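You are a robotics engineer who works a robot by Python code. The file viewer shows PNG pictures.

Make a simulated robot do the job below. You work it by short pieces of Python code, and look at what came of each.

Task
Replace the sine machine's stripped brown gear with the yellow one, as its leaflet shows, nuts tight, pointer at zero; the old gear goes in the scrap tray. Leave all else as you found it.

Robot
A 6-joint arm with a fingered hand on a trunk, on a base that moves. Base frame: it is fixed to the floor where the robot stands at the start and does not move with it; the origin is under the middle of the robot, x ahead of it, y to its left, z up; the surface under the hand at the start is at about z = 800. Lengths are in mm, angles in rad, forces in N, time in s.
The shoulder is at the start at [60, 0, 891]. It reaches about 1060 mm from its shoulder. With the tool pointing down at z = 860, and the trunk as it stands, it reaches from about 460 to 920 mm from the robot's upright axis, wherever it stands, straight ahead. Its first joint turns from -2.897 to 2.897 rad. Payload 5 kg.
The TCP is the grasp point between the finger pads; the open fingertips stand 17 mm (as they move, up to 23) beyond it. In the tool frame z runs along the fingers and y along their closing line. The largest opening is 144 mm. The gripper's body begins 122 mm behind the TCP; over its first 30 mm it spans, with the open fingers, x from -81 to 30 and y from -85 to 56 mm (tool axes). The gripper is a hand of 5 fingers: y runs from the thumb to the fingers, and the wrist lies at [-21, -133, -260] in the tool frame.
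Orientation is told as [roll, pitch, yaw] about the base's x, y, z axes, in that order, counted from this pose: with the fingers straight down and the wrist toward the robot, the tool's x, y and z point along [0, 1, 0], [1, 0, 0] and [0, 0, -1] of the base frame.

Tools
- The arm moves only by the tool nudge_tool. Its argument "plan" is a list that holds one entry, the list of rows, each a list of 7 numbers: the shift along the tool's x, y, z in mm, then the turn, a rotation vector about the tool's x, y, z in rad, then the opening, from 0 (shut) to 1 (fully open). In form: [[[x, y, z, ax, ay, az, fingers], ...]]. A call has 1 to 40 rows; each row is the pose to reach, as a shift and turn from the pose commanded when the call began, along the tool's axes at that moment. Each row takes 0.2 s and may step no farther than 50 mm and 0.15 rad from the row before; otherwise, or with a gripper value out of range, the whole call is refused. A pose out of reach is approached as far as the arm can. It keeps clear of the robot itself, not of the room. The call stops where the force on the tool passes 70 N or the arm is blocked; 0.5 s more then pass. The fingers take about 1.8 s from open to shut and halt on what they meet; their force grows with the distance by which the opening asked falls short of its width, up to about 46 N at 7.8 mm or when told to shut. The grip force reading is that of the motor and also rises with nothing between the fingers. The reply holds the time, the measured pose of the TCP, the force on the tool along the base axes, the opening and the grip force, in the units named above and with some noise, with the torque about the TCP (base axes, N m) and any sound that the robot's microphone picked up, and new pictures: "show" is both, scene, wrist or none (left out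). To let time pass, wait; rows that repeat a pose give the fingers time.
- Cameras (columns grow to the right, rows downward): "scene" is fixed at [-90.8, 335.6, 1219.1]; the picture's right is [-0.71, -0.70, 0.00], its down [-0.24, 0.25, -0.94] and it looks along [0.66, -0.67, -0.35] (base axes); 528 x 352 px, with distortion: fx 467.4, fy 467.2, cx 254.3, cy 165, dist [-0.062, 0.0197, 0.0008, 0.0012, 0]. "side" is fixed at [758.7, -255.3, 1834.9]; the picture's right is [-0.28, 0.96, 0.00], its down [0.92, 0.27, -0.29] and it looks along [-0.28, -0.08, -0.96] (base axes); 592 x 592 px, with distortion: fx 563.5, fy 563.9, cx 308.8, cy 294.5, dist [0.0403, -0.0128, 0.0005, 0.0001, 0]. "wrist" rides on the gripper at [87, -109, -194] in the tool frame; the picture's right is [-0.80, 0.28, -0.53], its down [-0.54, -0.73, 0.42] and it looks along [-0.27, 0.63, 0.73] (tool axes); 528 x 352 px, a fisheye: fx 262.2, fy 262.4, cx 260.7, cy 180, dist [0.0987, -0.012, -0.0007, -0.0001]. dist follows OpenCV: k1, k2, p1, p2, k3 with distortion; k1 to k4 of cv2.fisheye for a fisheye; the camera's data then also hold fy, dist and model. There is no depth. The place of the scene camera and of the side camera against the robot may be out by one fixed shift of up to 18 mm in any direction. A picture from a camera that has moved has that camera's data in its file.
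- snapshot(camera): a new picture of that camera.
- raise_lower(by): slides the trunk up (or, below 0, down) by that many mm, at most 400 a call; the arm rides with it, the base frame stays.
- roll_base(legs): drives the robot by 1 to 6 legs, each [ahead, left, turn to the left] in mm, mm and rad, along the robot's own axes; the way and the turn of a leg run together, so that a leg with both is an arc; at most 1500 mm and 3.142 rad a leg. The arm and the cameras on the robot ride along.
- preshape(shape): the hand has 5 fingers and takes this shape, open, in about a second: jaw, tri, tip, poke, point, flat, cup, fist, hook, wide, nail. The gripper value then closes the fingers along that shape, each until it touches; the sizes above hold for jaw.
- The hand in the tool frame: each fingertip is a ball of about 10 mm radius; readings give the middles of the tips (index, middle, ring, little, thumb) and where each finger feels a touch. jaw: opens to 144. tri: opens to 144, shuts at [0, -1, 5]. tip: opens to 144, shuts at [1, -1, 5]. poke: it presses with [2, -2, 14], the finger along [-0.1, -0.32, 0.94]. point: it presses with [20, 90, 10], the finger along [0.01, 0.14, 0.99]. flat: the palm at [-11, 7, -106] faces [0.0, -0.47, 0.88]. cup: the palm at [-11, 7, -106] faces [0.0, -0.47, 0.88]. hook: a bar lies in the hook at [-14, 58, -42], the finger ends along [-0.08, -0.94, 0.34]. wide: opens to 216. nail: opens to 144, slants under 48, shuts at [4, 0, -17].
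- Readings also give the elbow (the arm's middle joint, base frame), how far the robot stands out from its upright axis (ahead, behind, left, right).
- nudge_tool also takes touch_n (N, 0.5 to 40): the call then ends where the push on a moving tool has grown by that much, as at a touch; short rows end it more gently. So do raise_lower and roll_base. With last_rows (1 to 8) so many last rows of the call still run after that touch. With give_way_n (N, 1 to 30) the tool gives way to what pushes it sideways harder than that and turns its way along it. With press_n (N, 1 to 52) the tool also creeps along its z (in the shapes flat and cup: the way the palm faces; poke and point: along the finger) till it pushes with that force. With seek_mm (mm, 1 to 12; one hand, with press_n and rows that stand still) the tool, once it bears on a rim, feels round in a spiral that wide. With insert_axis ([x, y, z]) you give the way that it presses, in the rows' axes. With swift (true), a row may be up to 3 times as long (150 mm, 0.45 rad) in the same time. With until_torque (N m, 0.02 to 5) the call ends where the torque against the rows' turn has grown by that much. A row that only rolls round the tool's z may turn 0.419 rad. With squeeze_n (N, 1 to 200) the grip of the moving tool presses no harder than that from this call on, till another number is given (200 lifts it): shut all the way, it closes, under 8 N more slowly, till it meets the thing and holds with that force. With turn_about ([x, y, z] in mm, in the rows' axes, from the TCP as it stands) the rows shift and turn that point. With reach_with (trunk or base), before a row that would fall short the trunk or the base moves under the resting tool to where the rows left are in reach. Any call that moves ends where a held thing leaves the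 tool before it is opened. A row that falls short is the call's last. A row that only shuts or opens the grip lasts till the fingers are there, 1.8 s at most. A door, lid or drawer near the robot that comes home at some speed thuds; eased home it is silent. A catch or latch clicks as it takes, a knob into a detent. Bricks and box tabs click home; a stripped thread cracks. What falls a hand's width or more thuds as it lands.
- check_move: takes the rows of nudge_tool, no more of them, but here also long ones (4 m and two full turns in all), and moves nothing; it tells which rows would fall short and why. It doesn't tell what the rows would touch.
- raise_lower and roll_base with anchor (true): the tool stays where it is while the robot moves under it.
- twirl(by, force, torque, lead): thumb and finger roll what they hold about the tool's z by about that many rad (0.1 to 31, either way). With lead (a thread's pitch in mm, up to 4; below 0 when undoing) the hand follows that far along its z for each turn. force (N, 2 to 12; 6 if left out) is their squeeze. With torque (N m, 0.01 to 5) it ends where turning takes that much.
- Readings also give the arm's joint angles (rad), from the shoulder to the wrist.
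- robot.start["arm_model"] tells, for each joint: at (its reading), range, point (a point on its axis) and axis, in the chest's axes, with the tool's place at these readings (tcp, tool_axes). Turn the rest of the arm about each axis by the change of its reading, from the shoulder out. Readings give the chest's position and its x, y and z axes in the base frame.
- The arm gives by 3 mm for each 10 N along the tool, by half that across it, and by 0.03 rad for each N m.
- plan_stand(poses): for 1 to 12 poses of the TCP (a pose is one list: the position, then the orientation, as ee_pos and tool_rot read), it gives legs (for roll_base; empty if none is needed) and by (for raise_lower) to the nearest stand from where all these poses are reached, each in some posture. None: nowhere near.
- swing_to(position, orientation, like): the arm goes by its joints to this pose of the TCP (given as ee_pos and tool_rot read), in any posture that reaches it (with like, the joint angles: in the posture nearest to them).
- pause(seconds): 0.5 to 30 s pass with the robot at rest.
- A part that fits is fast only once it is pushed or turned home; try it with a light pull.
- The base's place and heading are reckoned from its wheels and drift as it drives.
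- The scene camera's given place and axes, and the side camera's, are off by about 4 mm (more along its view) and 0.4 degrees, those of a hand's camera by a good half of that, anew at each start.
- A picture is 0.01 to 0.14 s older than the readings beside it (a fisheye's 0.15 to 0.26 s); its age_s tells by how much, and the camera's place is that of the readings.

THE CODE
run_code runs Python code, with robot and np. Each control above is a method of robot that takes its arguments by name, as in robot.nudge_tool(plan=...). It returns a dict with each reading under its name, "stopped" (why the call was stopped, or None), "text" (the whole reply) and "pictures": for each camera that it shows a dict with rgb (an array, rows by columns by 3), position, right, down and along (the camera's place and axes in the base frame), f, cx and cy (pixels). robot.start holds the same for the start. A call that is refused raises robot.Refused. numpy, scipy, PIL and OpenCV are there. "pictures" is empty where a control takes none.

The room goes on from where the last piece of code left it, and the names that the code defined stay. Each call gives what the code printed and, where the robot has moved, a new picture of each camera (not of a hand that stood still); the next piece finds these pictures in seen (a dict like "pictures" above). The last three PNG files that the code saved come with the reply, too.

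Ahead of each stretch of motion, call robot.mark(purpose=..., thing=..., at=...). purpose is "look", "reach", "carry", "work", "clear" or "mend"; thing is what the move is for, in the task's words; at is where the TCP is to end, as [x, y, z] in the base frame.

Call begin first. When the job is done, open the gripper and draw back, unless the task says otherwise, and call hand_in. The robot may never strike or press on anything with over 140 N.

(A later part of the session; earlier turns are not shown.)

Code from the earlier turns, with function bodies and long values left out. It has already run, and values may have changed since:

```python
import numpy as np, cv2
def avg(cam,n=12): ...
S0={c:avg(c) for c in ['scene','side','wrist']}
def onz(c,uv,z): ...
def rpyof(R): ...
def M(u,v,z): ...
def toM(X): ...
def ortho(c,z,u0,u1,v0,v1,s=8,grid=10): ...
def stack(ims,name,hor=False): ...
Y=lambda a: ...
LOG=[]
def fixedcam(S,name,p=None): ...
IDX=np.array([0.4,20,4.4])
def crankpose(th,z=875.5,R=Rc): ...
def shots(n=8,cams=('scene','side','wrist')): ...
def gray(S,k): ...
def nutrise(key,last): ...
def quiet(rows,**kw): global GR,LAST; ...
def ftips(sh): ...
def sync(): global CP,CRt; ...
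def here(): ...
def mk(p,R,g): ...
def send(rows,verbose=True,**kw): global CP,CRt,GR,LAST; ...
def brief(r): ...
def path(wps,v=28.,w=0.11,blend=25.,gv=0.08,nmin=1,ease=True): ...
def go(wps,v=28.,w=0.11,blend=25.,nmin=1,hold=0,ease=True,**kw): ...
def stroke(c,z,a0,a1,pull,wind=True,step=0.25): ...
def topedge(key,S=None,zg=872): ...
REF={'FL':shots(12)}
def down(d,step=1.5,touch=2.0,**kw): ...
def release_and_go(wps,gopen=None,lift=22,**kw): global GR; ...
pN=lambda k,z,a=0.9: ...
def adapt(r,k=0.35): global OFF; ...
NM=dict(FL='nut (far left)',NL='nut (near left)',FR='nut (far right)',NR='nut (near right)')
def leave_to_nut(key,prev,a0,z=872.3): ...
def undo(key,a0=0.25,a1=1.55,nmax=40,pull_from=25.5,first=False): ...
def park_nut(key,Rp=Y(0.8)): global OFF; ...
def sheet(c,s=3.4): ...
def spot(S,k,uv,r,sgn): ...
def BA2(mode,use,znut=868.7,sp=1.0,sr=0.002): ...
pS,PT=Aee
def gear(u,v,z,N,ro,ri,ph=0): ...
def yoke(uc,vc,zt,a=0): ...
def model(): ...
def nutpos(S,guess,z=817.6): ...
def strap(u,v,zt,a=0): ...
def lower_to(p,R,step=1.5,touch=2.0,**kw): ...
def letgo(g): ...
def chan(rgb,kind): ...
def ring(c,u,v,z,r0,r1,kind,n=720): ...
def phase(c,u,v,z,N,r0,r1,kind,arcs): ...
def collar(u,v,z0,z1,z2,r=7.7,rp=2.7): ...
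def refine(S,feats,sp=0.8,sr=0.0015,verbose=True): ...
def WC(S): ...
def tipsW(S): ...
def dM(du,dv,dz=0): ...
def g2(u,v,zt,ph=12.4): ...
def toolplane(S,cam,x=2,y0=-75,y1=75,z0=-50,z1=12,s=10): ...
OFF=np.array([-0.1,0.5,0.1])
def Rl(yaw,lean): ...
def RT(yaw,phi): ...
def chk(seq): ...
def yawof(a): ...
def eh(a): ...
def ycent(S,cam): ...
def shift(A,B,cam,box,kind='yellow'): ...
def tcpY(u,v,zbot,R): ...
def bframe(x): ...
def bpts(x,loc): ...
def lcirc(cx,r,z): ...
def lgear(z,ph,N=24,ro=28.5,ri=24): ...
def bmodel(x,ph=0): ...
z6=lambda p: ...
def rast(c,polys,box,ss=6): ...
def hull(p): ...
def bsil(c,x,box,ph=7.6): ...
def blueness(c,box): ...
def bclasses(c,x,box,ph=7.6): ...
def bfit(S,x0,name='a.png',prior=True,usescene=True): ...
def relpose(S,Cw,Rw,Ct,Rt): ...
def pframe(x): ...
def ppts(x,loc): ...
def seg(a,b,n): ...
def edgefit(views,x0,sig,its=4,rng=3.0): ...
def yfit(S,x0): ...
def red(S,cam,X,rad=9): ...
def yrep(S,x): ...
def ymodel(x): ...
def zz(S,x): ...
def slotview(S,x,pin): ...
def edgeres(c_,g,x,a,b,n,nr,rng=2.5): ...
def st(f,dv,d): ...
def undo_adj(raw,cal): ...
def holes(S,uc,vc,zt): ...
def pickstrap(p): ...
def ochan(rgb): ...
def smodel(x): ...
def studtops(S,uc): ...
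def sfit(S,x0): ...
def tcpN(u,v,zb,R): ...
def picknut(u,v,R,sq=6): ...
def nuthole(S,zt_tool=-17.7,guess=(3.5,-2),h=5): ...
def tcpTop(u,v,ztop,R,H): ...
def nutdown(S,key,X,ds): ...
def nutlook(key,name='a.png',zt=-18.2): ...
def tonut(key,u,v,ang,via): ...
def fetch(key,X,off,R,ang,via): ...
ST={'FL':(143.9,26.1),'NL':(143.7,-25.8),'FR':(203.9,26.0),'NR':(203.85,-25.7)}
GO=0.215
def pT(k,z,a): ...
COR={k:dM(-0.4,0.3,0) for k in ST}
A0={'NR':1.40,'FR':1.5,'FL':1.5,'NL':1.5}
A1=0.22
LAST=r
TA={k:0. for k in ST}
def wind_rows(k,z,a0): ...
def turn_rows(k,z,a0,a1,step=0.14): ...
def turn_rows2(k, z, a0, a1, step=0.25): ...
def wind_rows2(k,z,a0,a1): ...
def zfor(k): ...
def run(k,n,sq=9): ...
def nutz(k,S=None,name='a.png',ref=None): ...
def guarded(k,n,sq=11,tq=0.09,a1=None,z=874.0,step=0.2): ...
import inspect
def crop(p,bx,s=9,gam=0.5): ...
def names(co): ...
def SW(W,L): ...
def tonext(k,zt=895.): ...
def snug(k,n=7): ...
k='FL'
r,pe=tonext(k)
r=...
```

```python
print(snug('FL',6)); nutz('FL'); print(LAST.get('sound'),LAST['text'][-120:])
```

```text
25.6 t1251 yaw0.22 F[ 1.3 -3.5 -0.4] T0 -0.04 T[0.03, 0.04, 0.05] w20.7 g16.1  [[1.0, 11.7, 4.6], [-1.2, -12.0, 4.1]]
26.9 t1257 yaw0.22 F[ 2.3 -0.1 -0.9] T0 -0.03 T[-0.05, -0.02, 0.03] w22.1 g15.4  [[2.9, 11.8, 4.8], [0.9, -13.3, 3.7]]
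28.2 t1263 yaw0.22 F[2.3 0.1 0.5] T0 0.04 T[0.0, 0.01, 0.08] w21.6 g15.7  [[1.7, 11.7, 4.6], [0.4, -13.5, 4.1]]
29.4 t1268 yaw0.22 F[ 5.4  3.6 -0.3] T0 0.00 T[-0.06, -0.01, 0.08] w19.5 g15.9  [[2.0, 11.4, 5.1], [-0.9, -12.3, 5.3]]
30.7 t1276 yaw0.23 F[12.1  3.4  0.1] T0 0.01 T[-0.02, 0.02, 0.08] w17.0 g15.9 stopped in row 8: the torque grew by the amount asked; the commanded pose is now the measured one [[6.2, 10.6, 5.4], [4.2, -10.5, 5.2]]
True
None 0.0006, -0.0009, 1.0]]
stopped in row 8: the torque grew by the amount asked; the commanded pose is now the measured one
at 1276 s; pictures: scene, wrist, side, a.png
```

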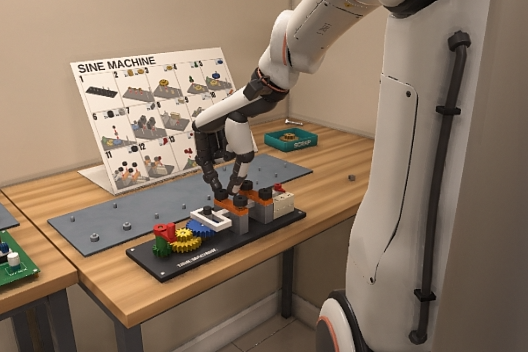

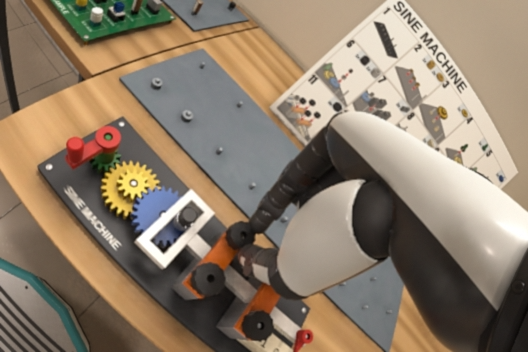

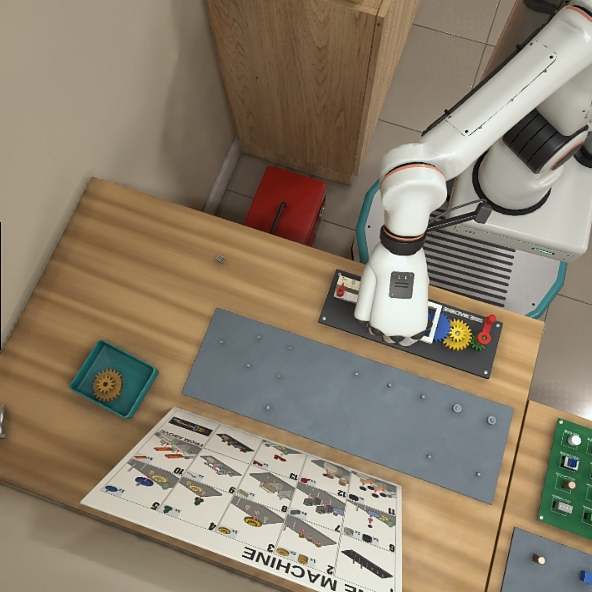

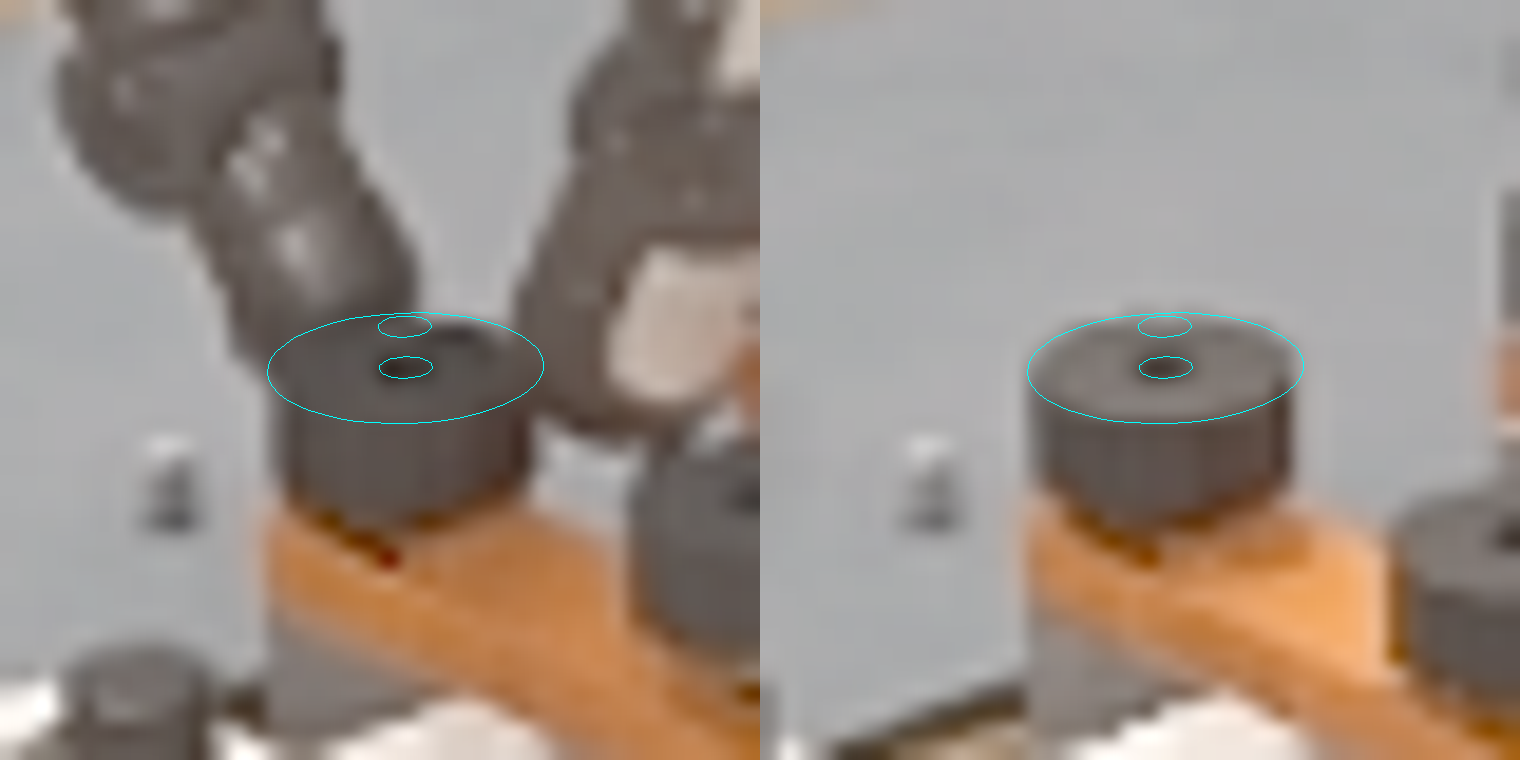

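```python
def firm(k,z=872.0,da=0.55,sq=18,tq=0.15):
    a0_=A0[k]; rr=wind_rows2(k,874.5,a0_,a0_-da)[:-1]; p=pT(k,z,a0_-da/2)
    rr[-1]=mk(p,Y(a0_),GO); rr+=[mk(p,Y(a0_),0)]
    r_=send(rr,squeeze_n=sq); S1=SW(avg('wrist',10),LOG[-1])
    r_=send([mk(p,Y(a0_-da*t),0) for t in (0.08,0.24,0.42,0.6,0.78,0.92,1.0)],until_torque=tq); TA[k]+=a0_-r_['tool_rot'][2]
    S2=SW(avg('wrist',10),LOG[-1]); ims=[]
    for S_ in (S1,S2):
        refine(S_,['scrFL','scrNL','axle2','pegA','pegB','peg3'],verbose=False)
        c_=dict(WC(S_)); c_['rgb']=(np.clip(c_['rgb']/255.*1.6,0,1)**0.55*255).astype(np.uint8)
        ims.append(ortho(c_,868.7,ST[k][0]-23,ST[k][0]+23,ST[k][1]-23,ST[k][1]+23,16,grid=0))
    stack(ims,'a.png',True); return r_
print(toM(here()[0]),OFF)
r=firm('FL'); print(r['touch'],r.get('sound'))
```

```text
[148.38  28.74 874.71] [-0.1  0.5  0.1]
t1279.3 M[142.1, 27.2, 872.1] rpy[0.002, -0.004, 1.496] off[0.5, 1.5, 0.2] F[1.4, -0.1, 0.0] T[0.03, 0.0, 0.01] w20.5 g17.9 [[0.8, 12.8, 6.4], [1.3, -11.7, 3.6]]  
t1281.5 M[144.8, 27.6, 872.0] rpy[0.006, -0.001, 0.959] off[-0.5, -0.4, 0.6] F[1.9, -1.1, 0.4] T[0.0, -0.01, 0.2] w20.2 g17.7 [[0.9, 12.2, 5.0], [0.5, -12.7, 4.1]]  stopped in row 7: the torque grew by the amount asked; the commanded pose is now the measu
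[[0.9, 12.2, 5.0], None, None, None, [0.5, -12.7, 4.1]] None
at 1282 s; pictures: scene, wrist, side, a.png
```

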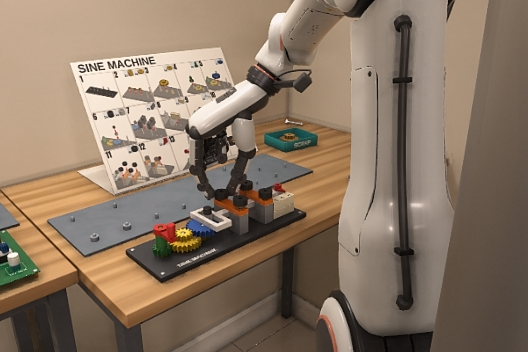

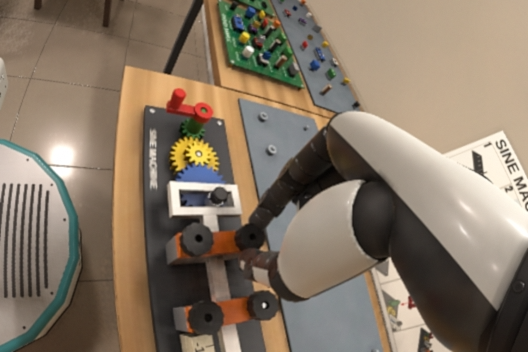

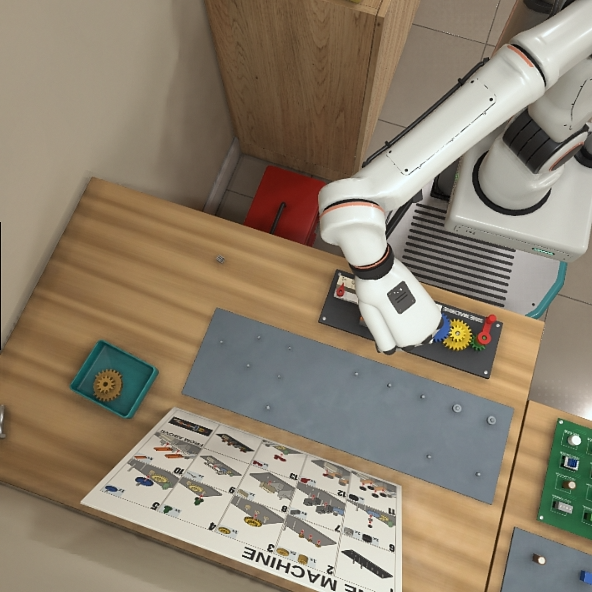

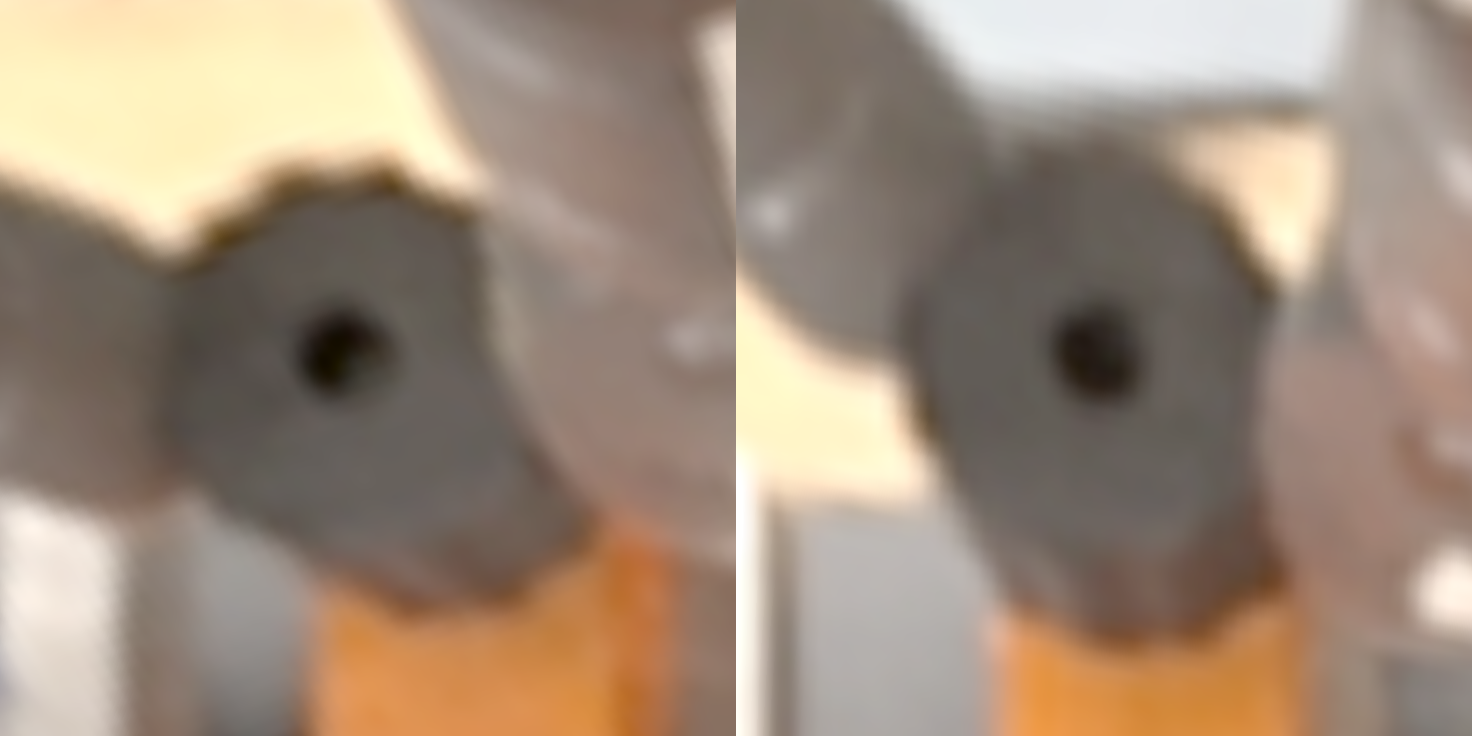

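```python
k='NL'; COR[k]=np.array([-0.05,-0.05,0])
r,pe=tonext(k)
if not r['stopped'] and np.linalg.norm(r['contact_force'])<3:
    robot.mark(purpose='work',thing=NM[k],at=pe.tolist())
    r=send([mk(pe,Y(A0[k]),0)]+turn_rows2(k,zfor(k),A0[k],A1),squeeze_n=9); TA[k]+=A0[k]-A1
    if not r['stopped']: run(k,4)
```

```text
t1285.0 M[144.0, -25.0, 876.2] rpy[0.002, -0.004, 1.494] off[-0.2, -0.3, 1.1] F[0.0, 0.5, 1.0] T[-0.02, 0.03, -0.01] w37.6 g0.1   
t1287.7 M[144.0, -25.3, 876.3] rpy[0.003, -0.003, 0.216] off[-0.5, -0.3, 1.2] F[0.4, -0.7, 0.0] T[-0.01, -0.03, 0.01] w19.4 g9.1 [[1.3, 10.8, 5.8], [-0.2, -13.3, 3.3]]  
2.6 t1293 F[ 0.7  1.5 -0.3] T[-0.04, -0.07, 0.03] w24.2 g3.5  [[1.9, 12.0, 4.9], [-1.0, -14.2, 3.8]]
3.8 t1298 F[ 3.1 -0.4  0.7] T[0.0, -0.01, 0.04] w23.6 g8.8  [[2.8, 12.6, 5.1], [0.8, -13.2, 3.8]]
5.1 t1303 F[ 2.6 -1.5 -0.1] T[-0.05, 0.02, 0.01] w24.3 g9.1  [[0.5, 12.0, 5.3], [1.2, -12.5, 3.7]]
6.4 t1307 F[ 0.9 -1.9 -0.1] T[-0.01, 0.02, 0.02] w23.4 g9.0  [[0.7, 11.8, 5.1], [0.0, -12.7, 3.9]]
at 1307 s; pictures: scene, wrist, side
```

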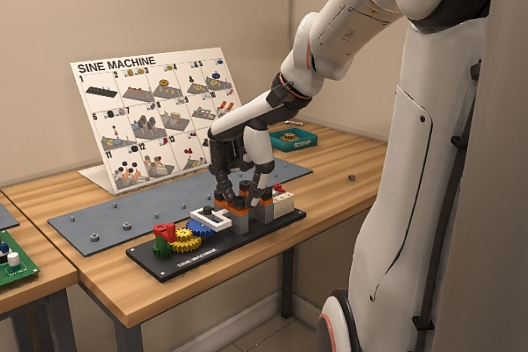

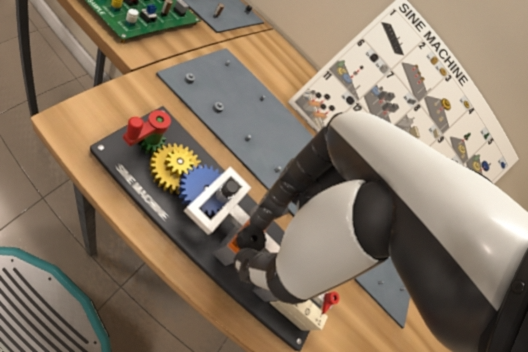

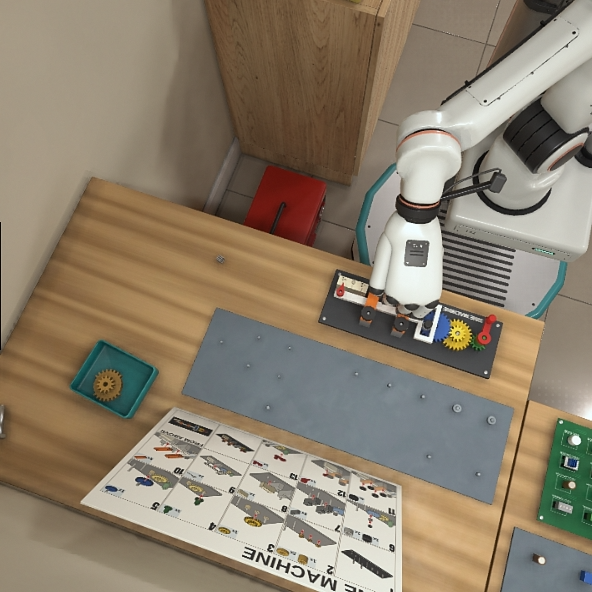

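```python
ok_=run('NL',15); nutz('NL');
```

```text
7.7 t1313 F[ 1.2 -2.5  0.3] T[-0.02, 0.02, 0.04] w23.0 g9.5  [[1.6, 12.3, 5.3], [-0.9, -13.2, 3.2]]
9.0 t1318 F[ 3.5 -2.8  0.3] T[0.02, 0.0, 0.01] w24.5 g9.4  [[1.9, 12.3, 4.7], [1.7, -12.2, 4.4]]
10.2 t1324 F[ 2.6 -1.2  0.2] T[0.03, 0.02, 0.0] w22.7 g8.9  [[0.8, 11.9, 4.9], [0.8, -13.6, 3.5]]
11.5 t1329 F[ 1.2 -0.2  0.2] T[-0.04, 0.0, 0.06] w19.2 g8.9  [[1.2, 12.3, 5.6], [0.1, -12.5, 4.2]]
12.8 t1334 F[ 1.3 -0.5 -0.3] T[0.03, 0.04, 0.05] w20.5 g8.4  [[2.0, 12.1, 5.4], [-0.1, -13.1, 3.8]]
14.1 t1340 F[ 2.2 -0.   0.2] T[-0.04, 0.01, 0.01] w18.0 g9.5  [[0.9, 11.6, 6.1], [1.2, -14.3, 4.4]]
15.4 t1345 F[ 1.6 -2.3  0.1] T[0.04, 0.0, 0.06] w20.0 g9.0  [[-0.6, 12.2, 6.2], [-0.4, -13.2, 3.9]]
16.6 t1350 F[ 1.8 -1.1 -0.1] T[0.0, -0.03, -0.03] w21.5 g9.2  [[0.8, 12.8, 6.2], [-0.6, -13.5, 3.4]]
17.9 t1355 F[ 2.4 -2.8  0.7] T[0.01, -0.02, 0.02] w22.5 g8.8  [[1.3, 11.8, 5.1], [-1.0, -13.6, 3.6]]
19.2 t1361 F[ 3.4 -0.5  0. ] T[-0.02, 0.01, 0.03] w19.8 g9.0  [[2.5, 12.3, 5.6], [1.8, -13.0, 3.7]]
20.5 t1366 F[ 0.9 -1.6 -0.3] T[-0.01, 0.06, 0.05] w20.4 g8.6  [[0.9, 12.4, 5.4], [1.1, -12.9, 3.5]]
21.8 t1372 F[ 1.  -0.4 -0.7] T[0.02, -0.03, 0.04] w19.3 g6.5  [[1.3, 12.5, 6.4], [-1.1, -13.0, 4.4]]
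23.0 t1377 F[1.7 1.8 0. ] T[0.03, -0.05, 0.0] w20.8 g8.8  [[2.2, 11.8, 6.0], [2.2, -14.2, 4.7]]
24.3 t1382 F[ 1.  -0.5 -0.5] T[0.01, -0.03, 0.03] w22.8 g8.9  [[-0.2, 11.5, 5.7], [1.0, -14.6, 3.9]]
25.6 t1387 F[ 1.  -1.8 -0.7] T[0.0, -0.01, 0.02] w21.5 g8.9  [[2.0, 12.3, 5.8], [-0.2, -13.2, 4.2]]
at 1387 s; pictures: scene, wrist, side, a.png
```

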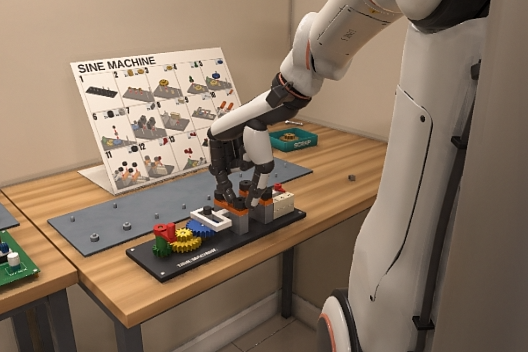

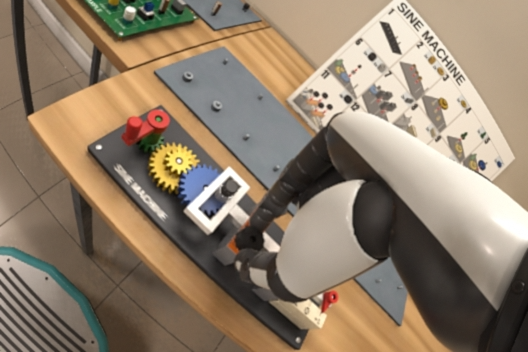

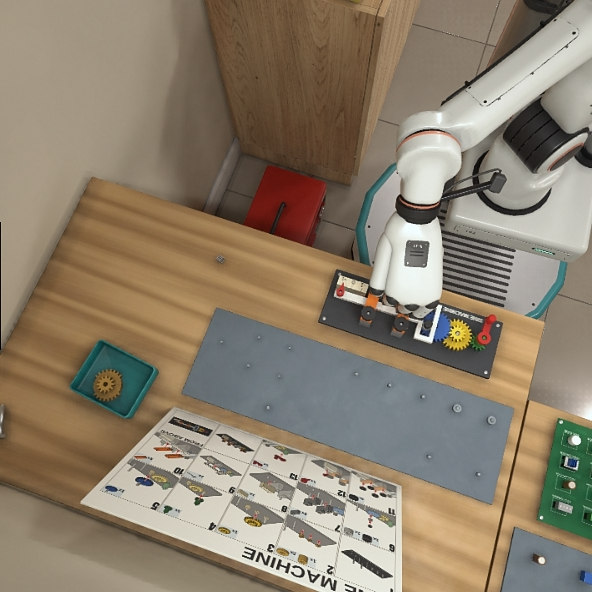

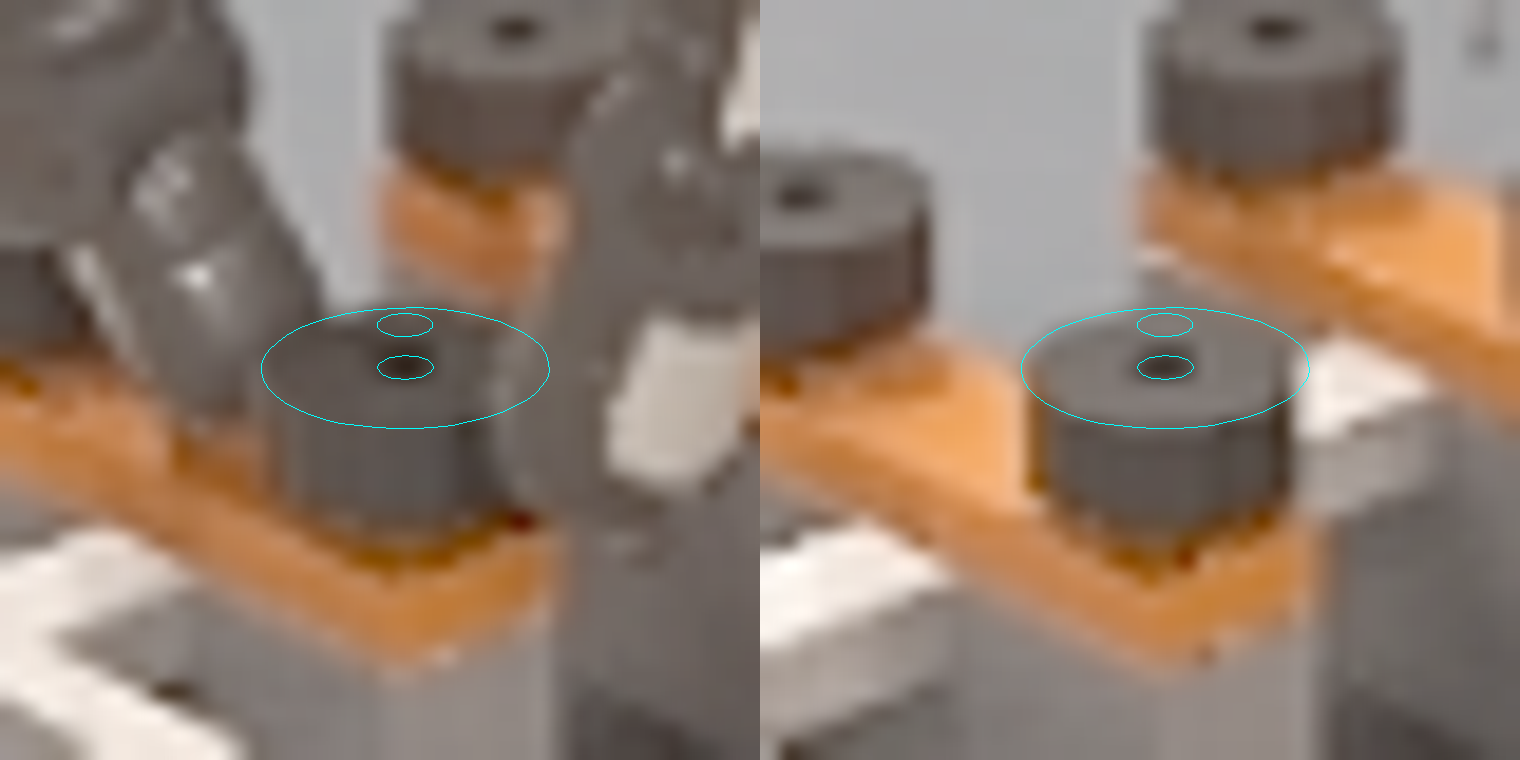

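```python
print(snug('NL',2))
```

```text
26.9 t1393 yaw0.22 F[ 3.9 -0.3  0.3] T0 0.01 T[-0.03, -0.03, 0.01] w20.0 g16.2  [[1.8, 12.7, 5.7], [1.5, -12.8, 4.3]]
28.2 t1399 yaw0.22 F[ 1.1 -2.6  0.1] T0 0.02 T[0.01, 0.01, 0.03] w18.8 g16.1  [[1.9, 12.1, 5.9], [0.5, -12.1, 3.5]]
False
at 1399 s; pictures: scene, wrist, side
```

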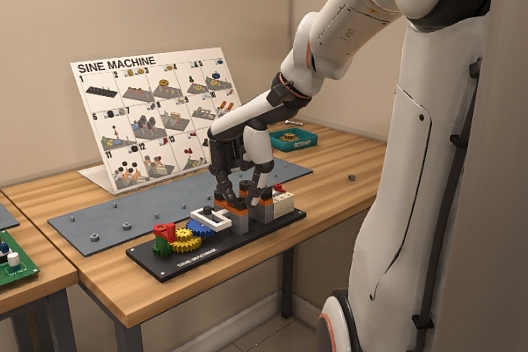

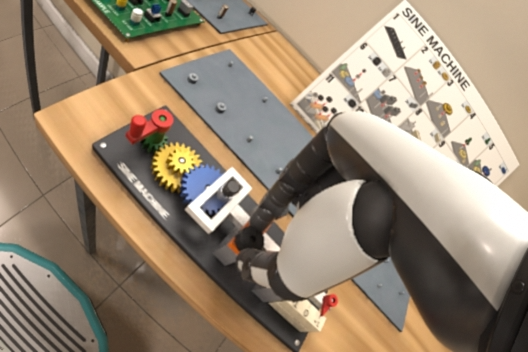

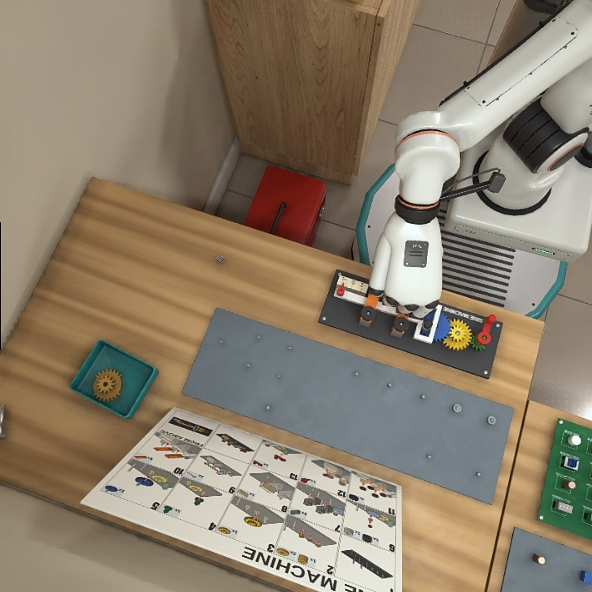

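```python
r=firm('NL',z=872.6,da=0.85); print(TA['NL'],r['touch'],r.get('sound'))
```

```text
t1403.1 M[143.8, -25.0, 873.3] rpy[0.0, 0.002, 1.499] off[-0.1, -0.3, 0.8] F[0.3, 1.0, 0.3] T[0.02, 0.0, -0.03] w19.4 g18.1 [[-0.4, 13.9, 5.8], [0.8, -11.7, 3.2]]  
t1404.9 M[145.6, -25.0, 871.9] rpy[0.001, 0.0, 0.645] off[-0.2, -2.1, -0.6] F[2.6, -3.2, -1.2] T[0.02, -0.04, 0.14] w18.9 g18.2 [[1.7, 12.0, 5.9], [0.8, -12.6, 4.1]]  
29.014000000000003 [[1.7, 12.0, 5.9], None, None, None, [0.8, -12.6, 4.1]] None
at 1405 s; pictures: scene, wrist, side, a.png
```

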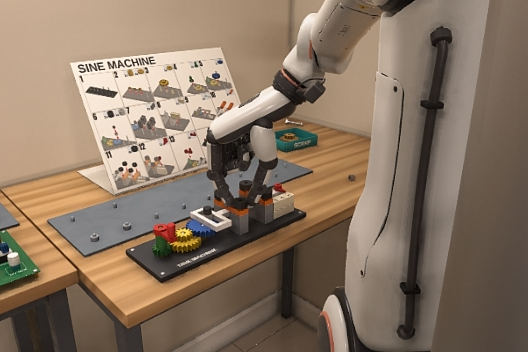

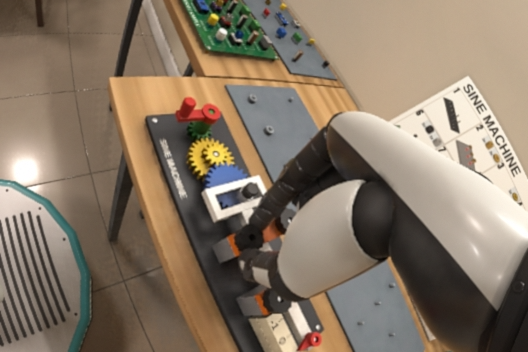

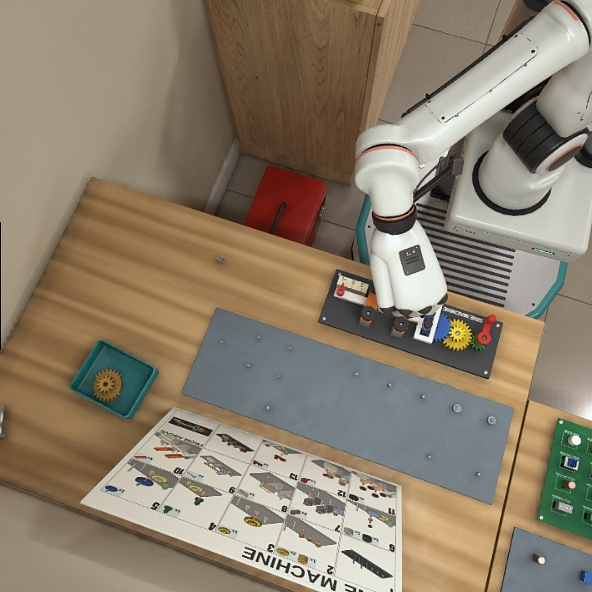

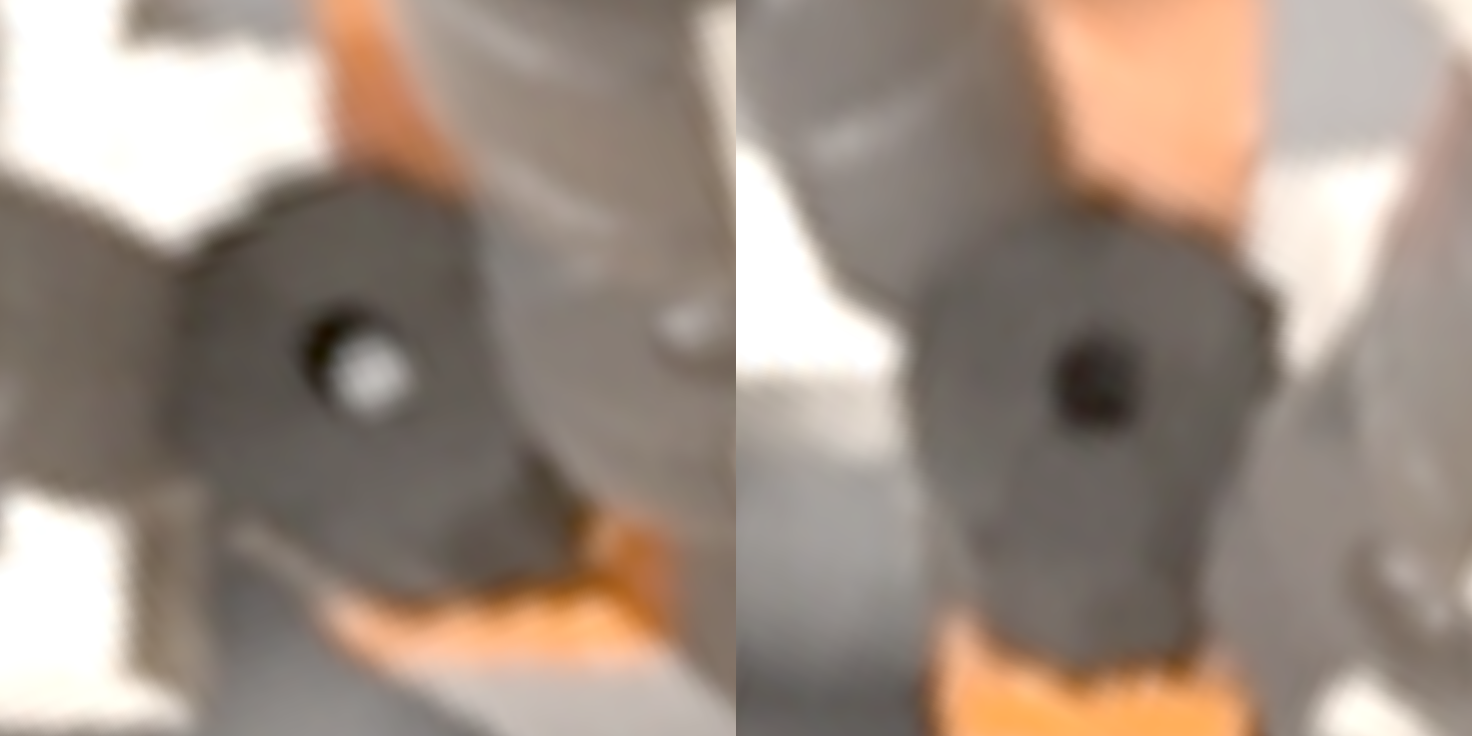

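```python
Pa,Ra=here(); ya=rpyof(Ra)[2]
r=send([mk(Pa+dM(0.2*t,-0.3*t,1.2*t),Y(ya-0.3*t),0) for t in (0.12,0.35,0.6,0.82,1.0)],until_torque=0.07); TA['NL']+=ya-r['tool_rot'][2]; print(r['touch'],r.get('sound'))
rs=robot.snapshot(camera='scene'); print([k_ for k_ in rs]); nutz('NL');
```

```text
t1406.7 M[146.7, -24.2, 872.4] rpy[0.001, -0.002, 0.36] off[0.2, -0.5, -0.5] F[2.2, -4.2, 0.0] T[-0.02, -0.09, 0.29] w18.4 g18.2 [[2.0, 12.2, 6.3], [0.8, -12.8, 3.5]]  stopped in row 5: the torque grew by the amount asked; the commanded pose is now the measu
[[2.0, 12.2, 6.3], None, None, None, [0.8, -12.8, 3.5]] None
['stopped', 'text', 'taken', 'pictures']
at 1407 s; pictures: scene, wrist, side, a.png
```

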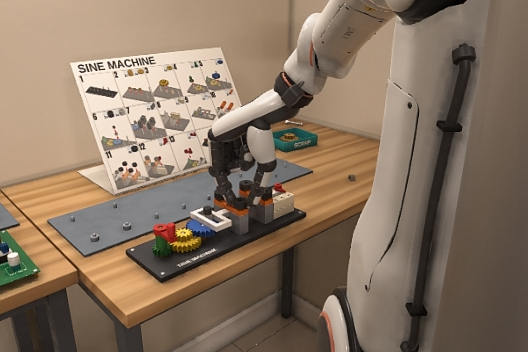

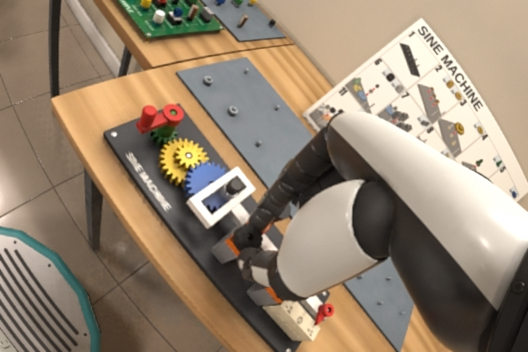

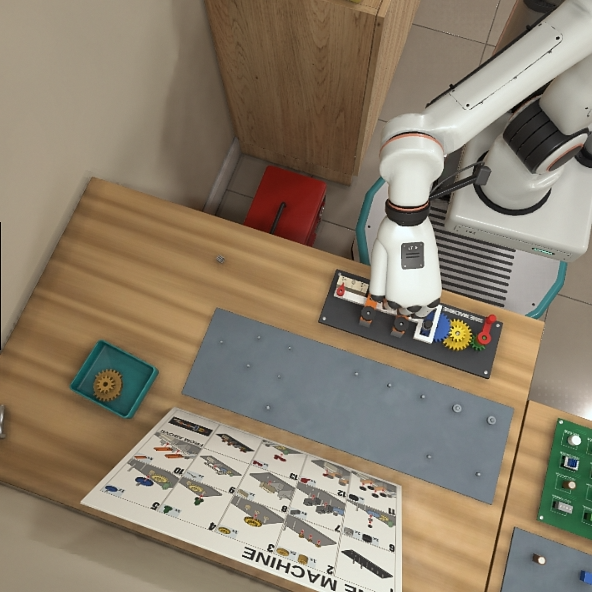

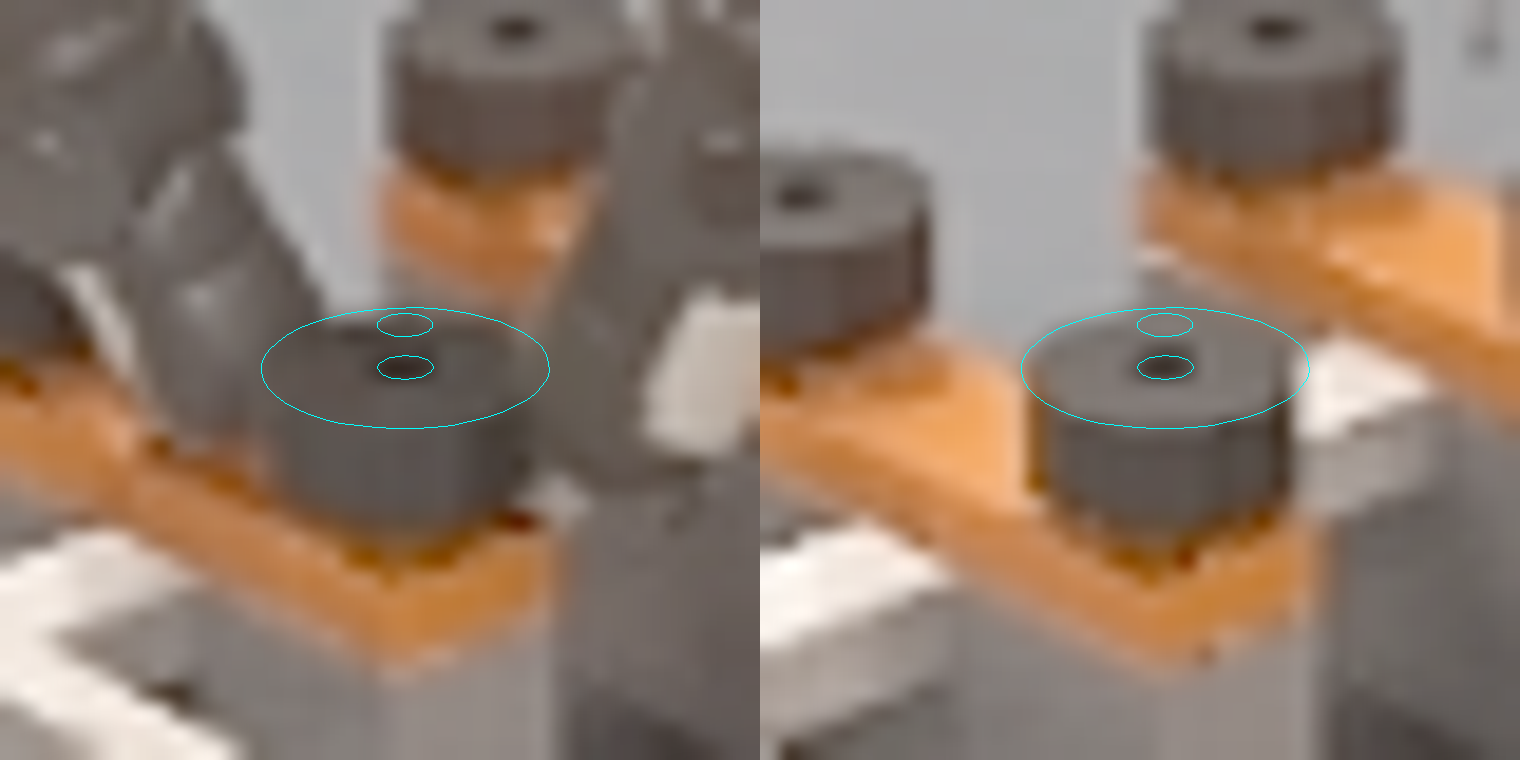

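```python
S=shots(16); refine(S,['scrFL','scrNL','axle2','pegA','pegB','peg3']); SNL=S
c_=WC(S)
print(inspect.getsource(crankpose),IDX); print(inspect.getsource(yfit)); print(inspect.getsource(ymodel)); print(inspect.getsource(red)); print(type(REF), list(REF)[:10] if hasattr(REF,'keys') else '')
print({k_:v_ for k_,v_ in PT.items()} if isinstance(PT,dict) else PT)
stack([ortho(c_,845,205,290,-40,30,9),ortho(c_,876.7,-45,40,-50,20,9)],'a.png',True)
stack([ortho(fixedcam(S0,'side'),845,205,290,-40,30,9),ortho(fixedcam(S,'side'),845,205,290,-40,30,9)],'b.png',True)
stack([ortho(fixedcam(S0,'side'),876.7,-45,120,-50,50,4.6),ortho(fixedcam(S,'side'),876.7,-45,120,-50,50,4.6)],'c.png',True)
```

```text
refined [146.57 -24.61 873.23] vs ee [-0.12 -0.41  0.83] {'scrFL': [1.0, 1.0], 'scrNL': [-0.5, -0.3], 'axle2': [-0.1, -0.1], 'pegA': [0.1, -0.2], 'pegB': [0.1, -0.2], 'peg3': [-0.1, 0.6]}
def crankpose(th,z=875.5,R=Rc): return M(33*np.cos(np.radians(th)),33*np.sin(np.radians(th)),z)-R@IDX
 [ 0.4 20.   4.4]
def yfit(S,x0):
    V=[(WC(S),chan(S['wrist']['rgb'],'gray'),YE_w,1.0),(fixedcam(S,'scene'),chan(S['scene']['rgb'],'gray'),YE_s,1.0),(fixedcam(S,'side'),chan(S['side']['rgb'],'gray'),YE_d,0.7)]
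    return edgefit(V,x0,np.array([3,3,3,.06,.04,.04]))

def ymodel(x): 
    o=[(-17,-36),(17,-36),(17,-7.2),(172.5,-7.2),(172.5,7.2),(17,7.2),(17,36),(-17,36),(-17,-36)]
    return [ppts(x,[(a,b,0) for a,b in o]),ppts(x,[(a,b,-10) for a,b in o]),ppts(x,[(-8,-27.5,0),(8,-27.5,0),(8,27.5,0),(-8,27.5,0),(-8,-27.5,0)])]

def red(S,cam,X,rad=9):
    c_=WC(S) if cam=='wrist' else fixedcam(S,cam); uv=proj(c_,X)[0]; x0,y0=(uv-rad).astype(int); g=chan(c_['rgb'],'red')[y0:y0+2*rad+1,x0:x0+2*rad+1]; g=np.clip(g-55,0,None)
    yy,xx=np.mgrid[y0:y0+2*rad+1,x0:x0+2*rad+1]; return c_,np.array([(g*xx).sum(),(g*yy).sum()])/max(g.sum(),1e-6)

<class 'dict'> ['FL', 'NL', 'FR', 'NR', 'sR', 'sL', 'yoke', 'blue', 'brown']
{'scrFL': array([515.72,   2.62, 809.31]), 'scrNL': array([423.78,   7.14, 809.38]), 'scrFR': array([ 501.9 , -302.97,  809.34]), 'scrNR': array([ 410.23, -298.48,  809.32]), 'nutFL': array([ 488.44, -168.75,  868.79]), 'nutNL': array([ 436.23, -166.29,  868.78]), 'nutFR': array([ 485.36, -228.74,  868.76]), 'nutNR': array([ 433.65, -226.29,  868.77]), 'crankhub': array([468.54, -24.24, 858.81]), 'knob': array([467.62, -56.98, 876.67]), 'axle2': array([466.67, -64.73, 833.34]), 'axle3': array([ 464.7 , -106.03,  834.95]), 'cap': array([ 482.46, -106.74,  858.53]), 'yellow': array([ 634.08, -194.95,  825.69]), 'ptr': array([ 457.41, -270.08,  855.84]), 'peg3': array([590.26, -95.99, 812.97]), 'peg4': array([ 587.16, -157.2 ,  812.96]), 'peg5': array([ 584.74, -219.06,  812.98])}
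at 1407 s; pictures: a.png, b.png, c.png
```

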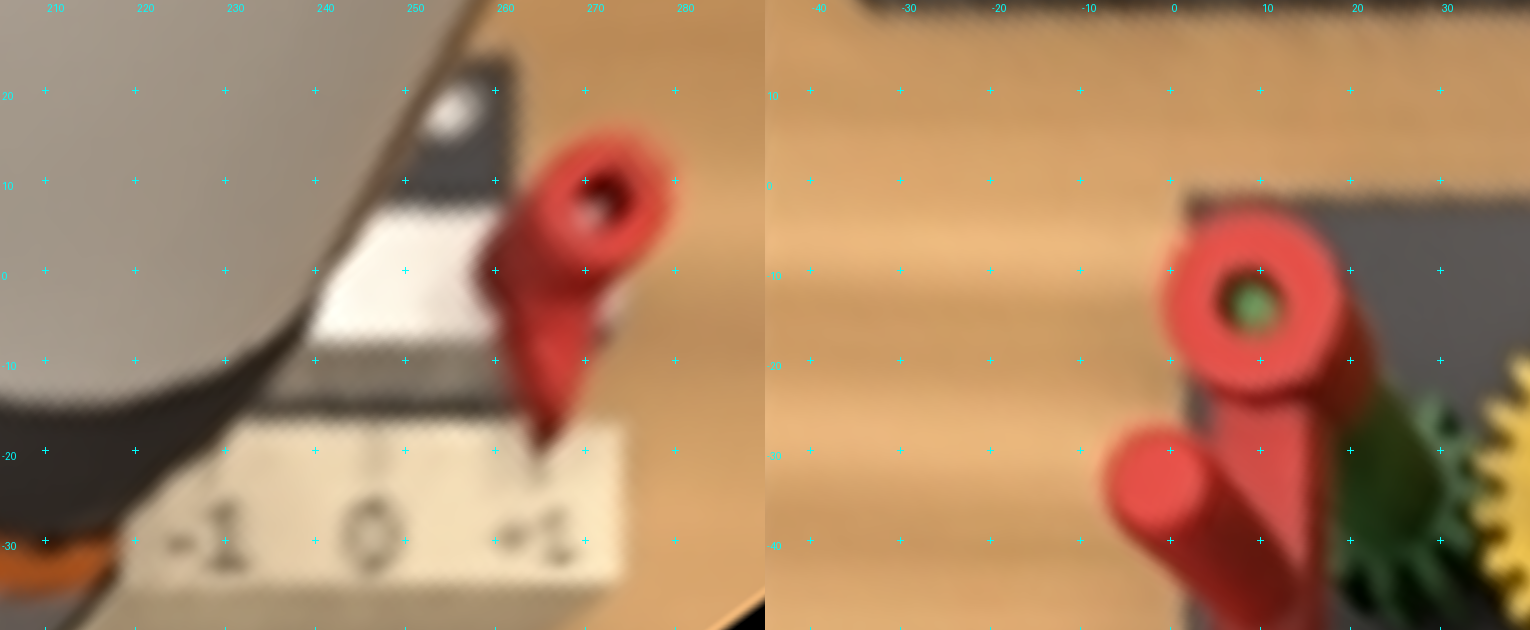

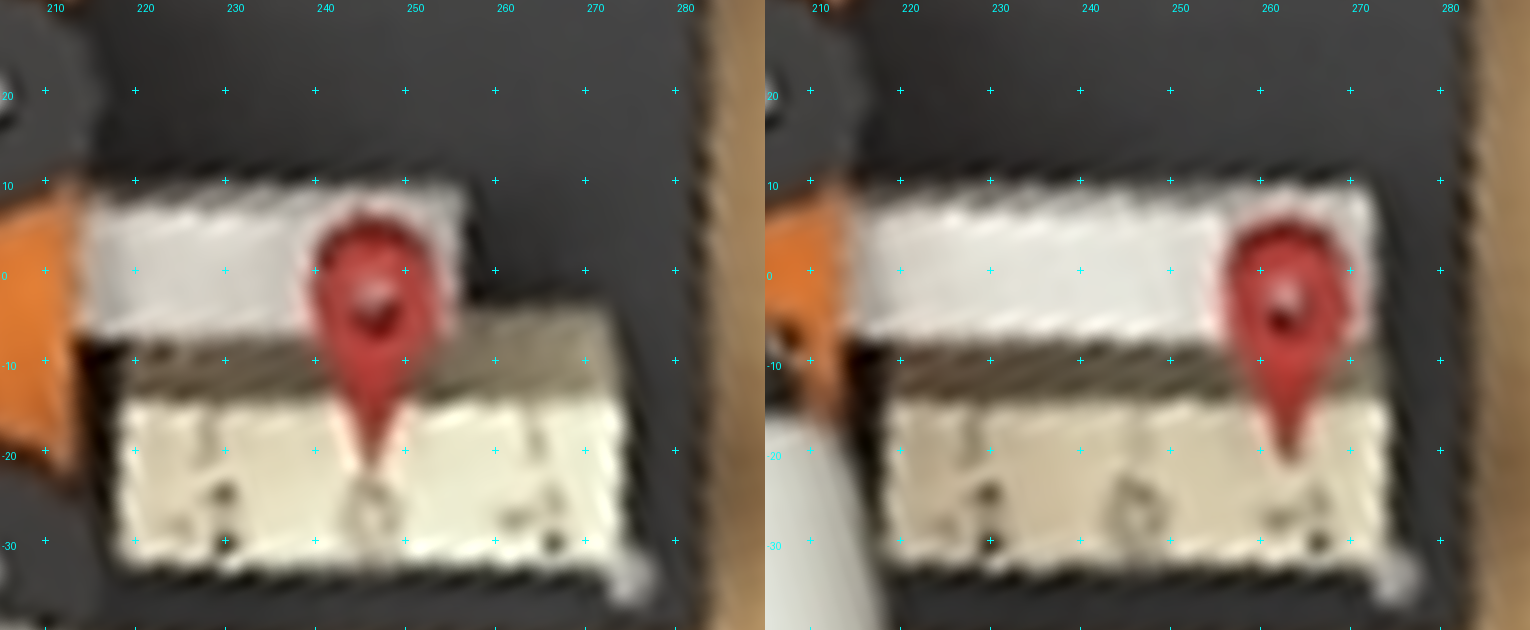

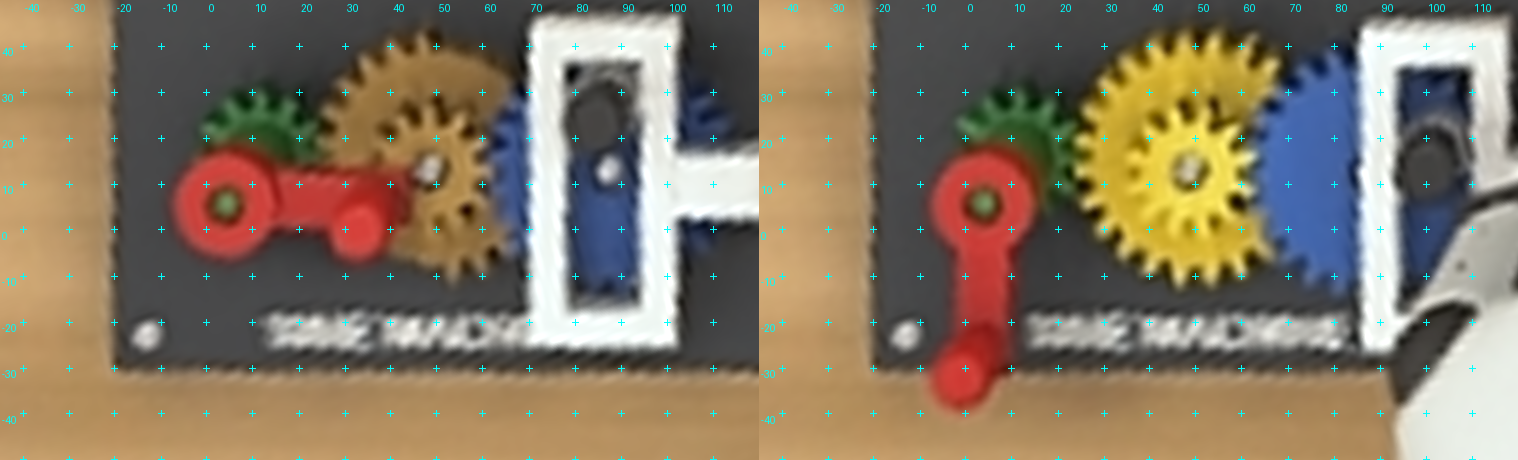

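```python
for L in LOG[-120:]:
    if L['width']>30: print(L['width'],L['fingertips'][0],L['fingertips'][4])
IX=np.array([0.5,27.6,5.3])
def cp(th,yaw,z=874.0,r=33.): return M(r*np.cos(np.radians(th)),r*np.sin(np.radians(th)),z)-Y(yaw)@IX
for yw in (0.7,0.9,1.1,1.3):
    print(yw,chk([(cp(-135,yw,893),Y(yw))]+[(cp(t,yw),Y(yw)) for t in range(-135,160,25)])[:200])
def ptr(S_,u):
    c2,q=red(S_,'side',M(u,-4,852),rad=10); return toM(np.ravel(onz(c2,q,852)))
print(ptr(S0,246),ptr(SNL,262))
xy=yfit(SNL,[98,0,845.4,0,0,0]); print(np.round(xy[0],2))
```

```text
34.9 [0.8, 29.1, 6.0] [0.7, -29.0, 4.2]
34.4 [1.5, 28.7, 5.9] [0.0, -28.7, 5.4]
37.6 [0.9, 28.4, 5.7] [-0.2, -28.6, 3.8]
0.7 ok
0.9 ok
1.1 ok
1.3 ok
[246.41  -3.15 852.  ] [262.6  -3.  852. ]
[ 97.93  -1.17 844.93   0.02   0.01   0.01]
at 1407 s; pictures: scene, wrist, side
```

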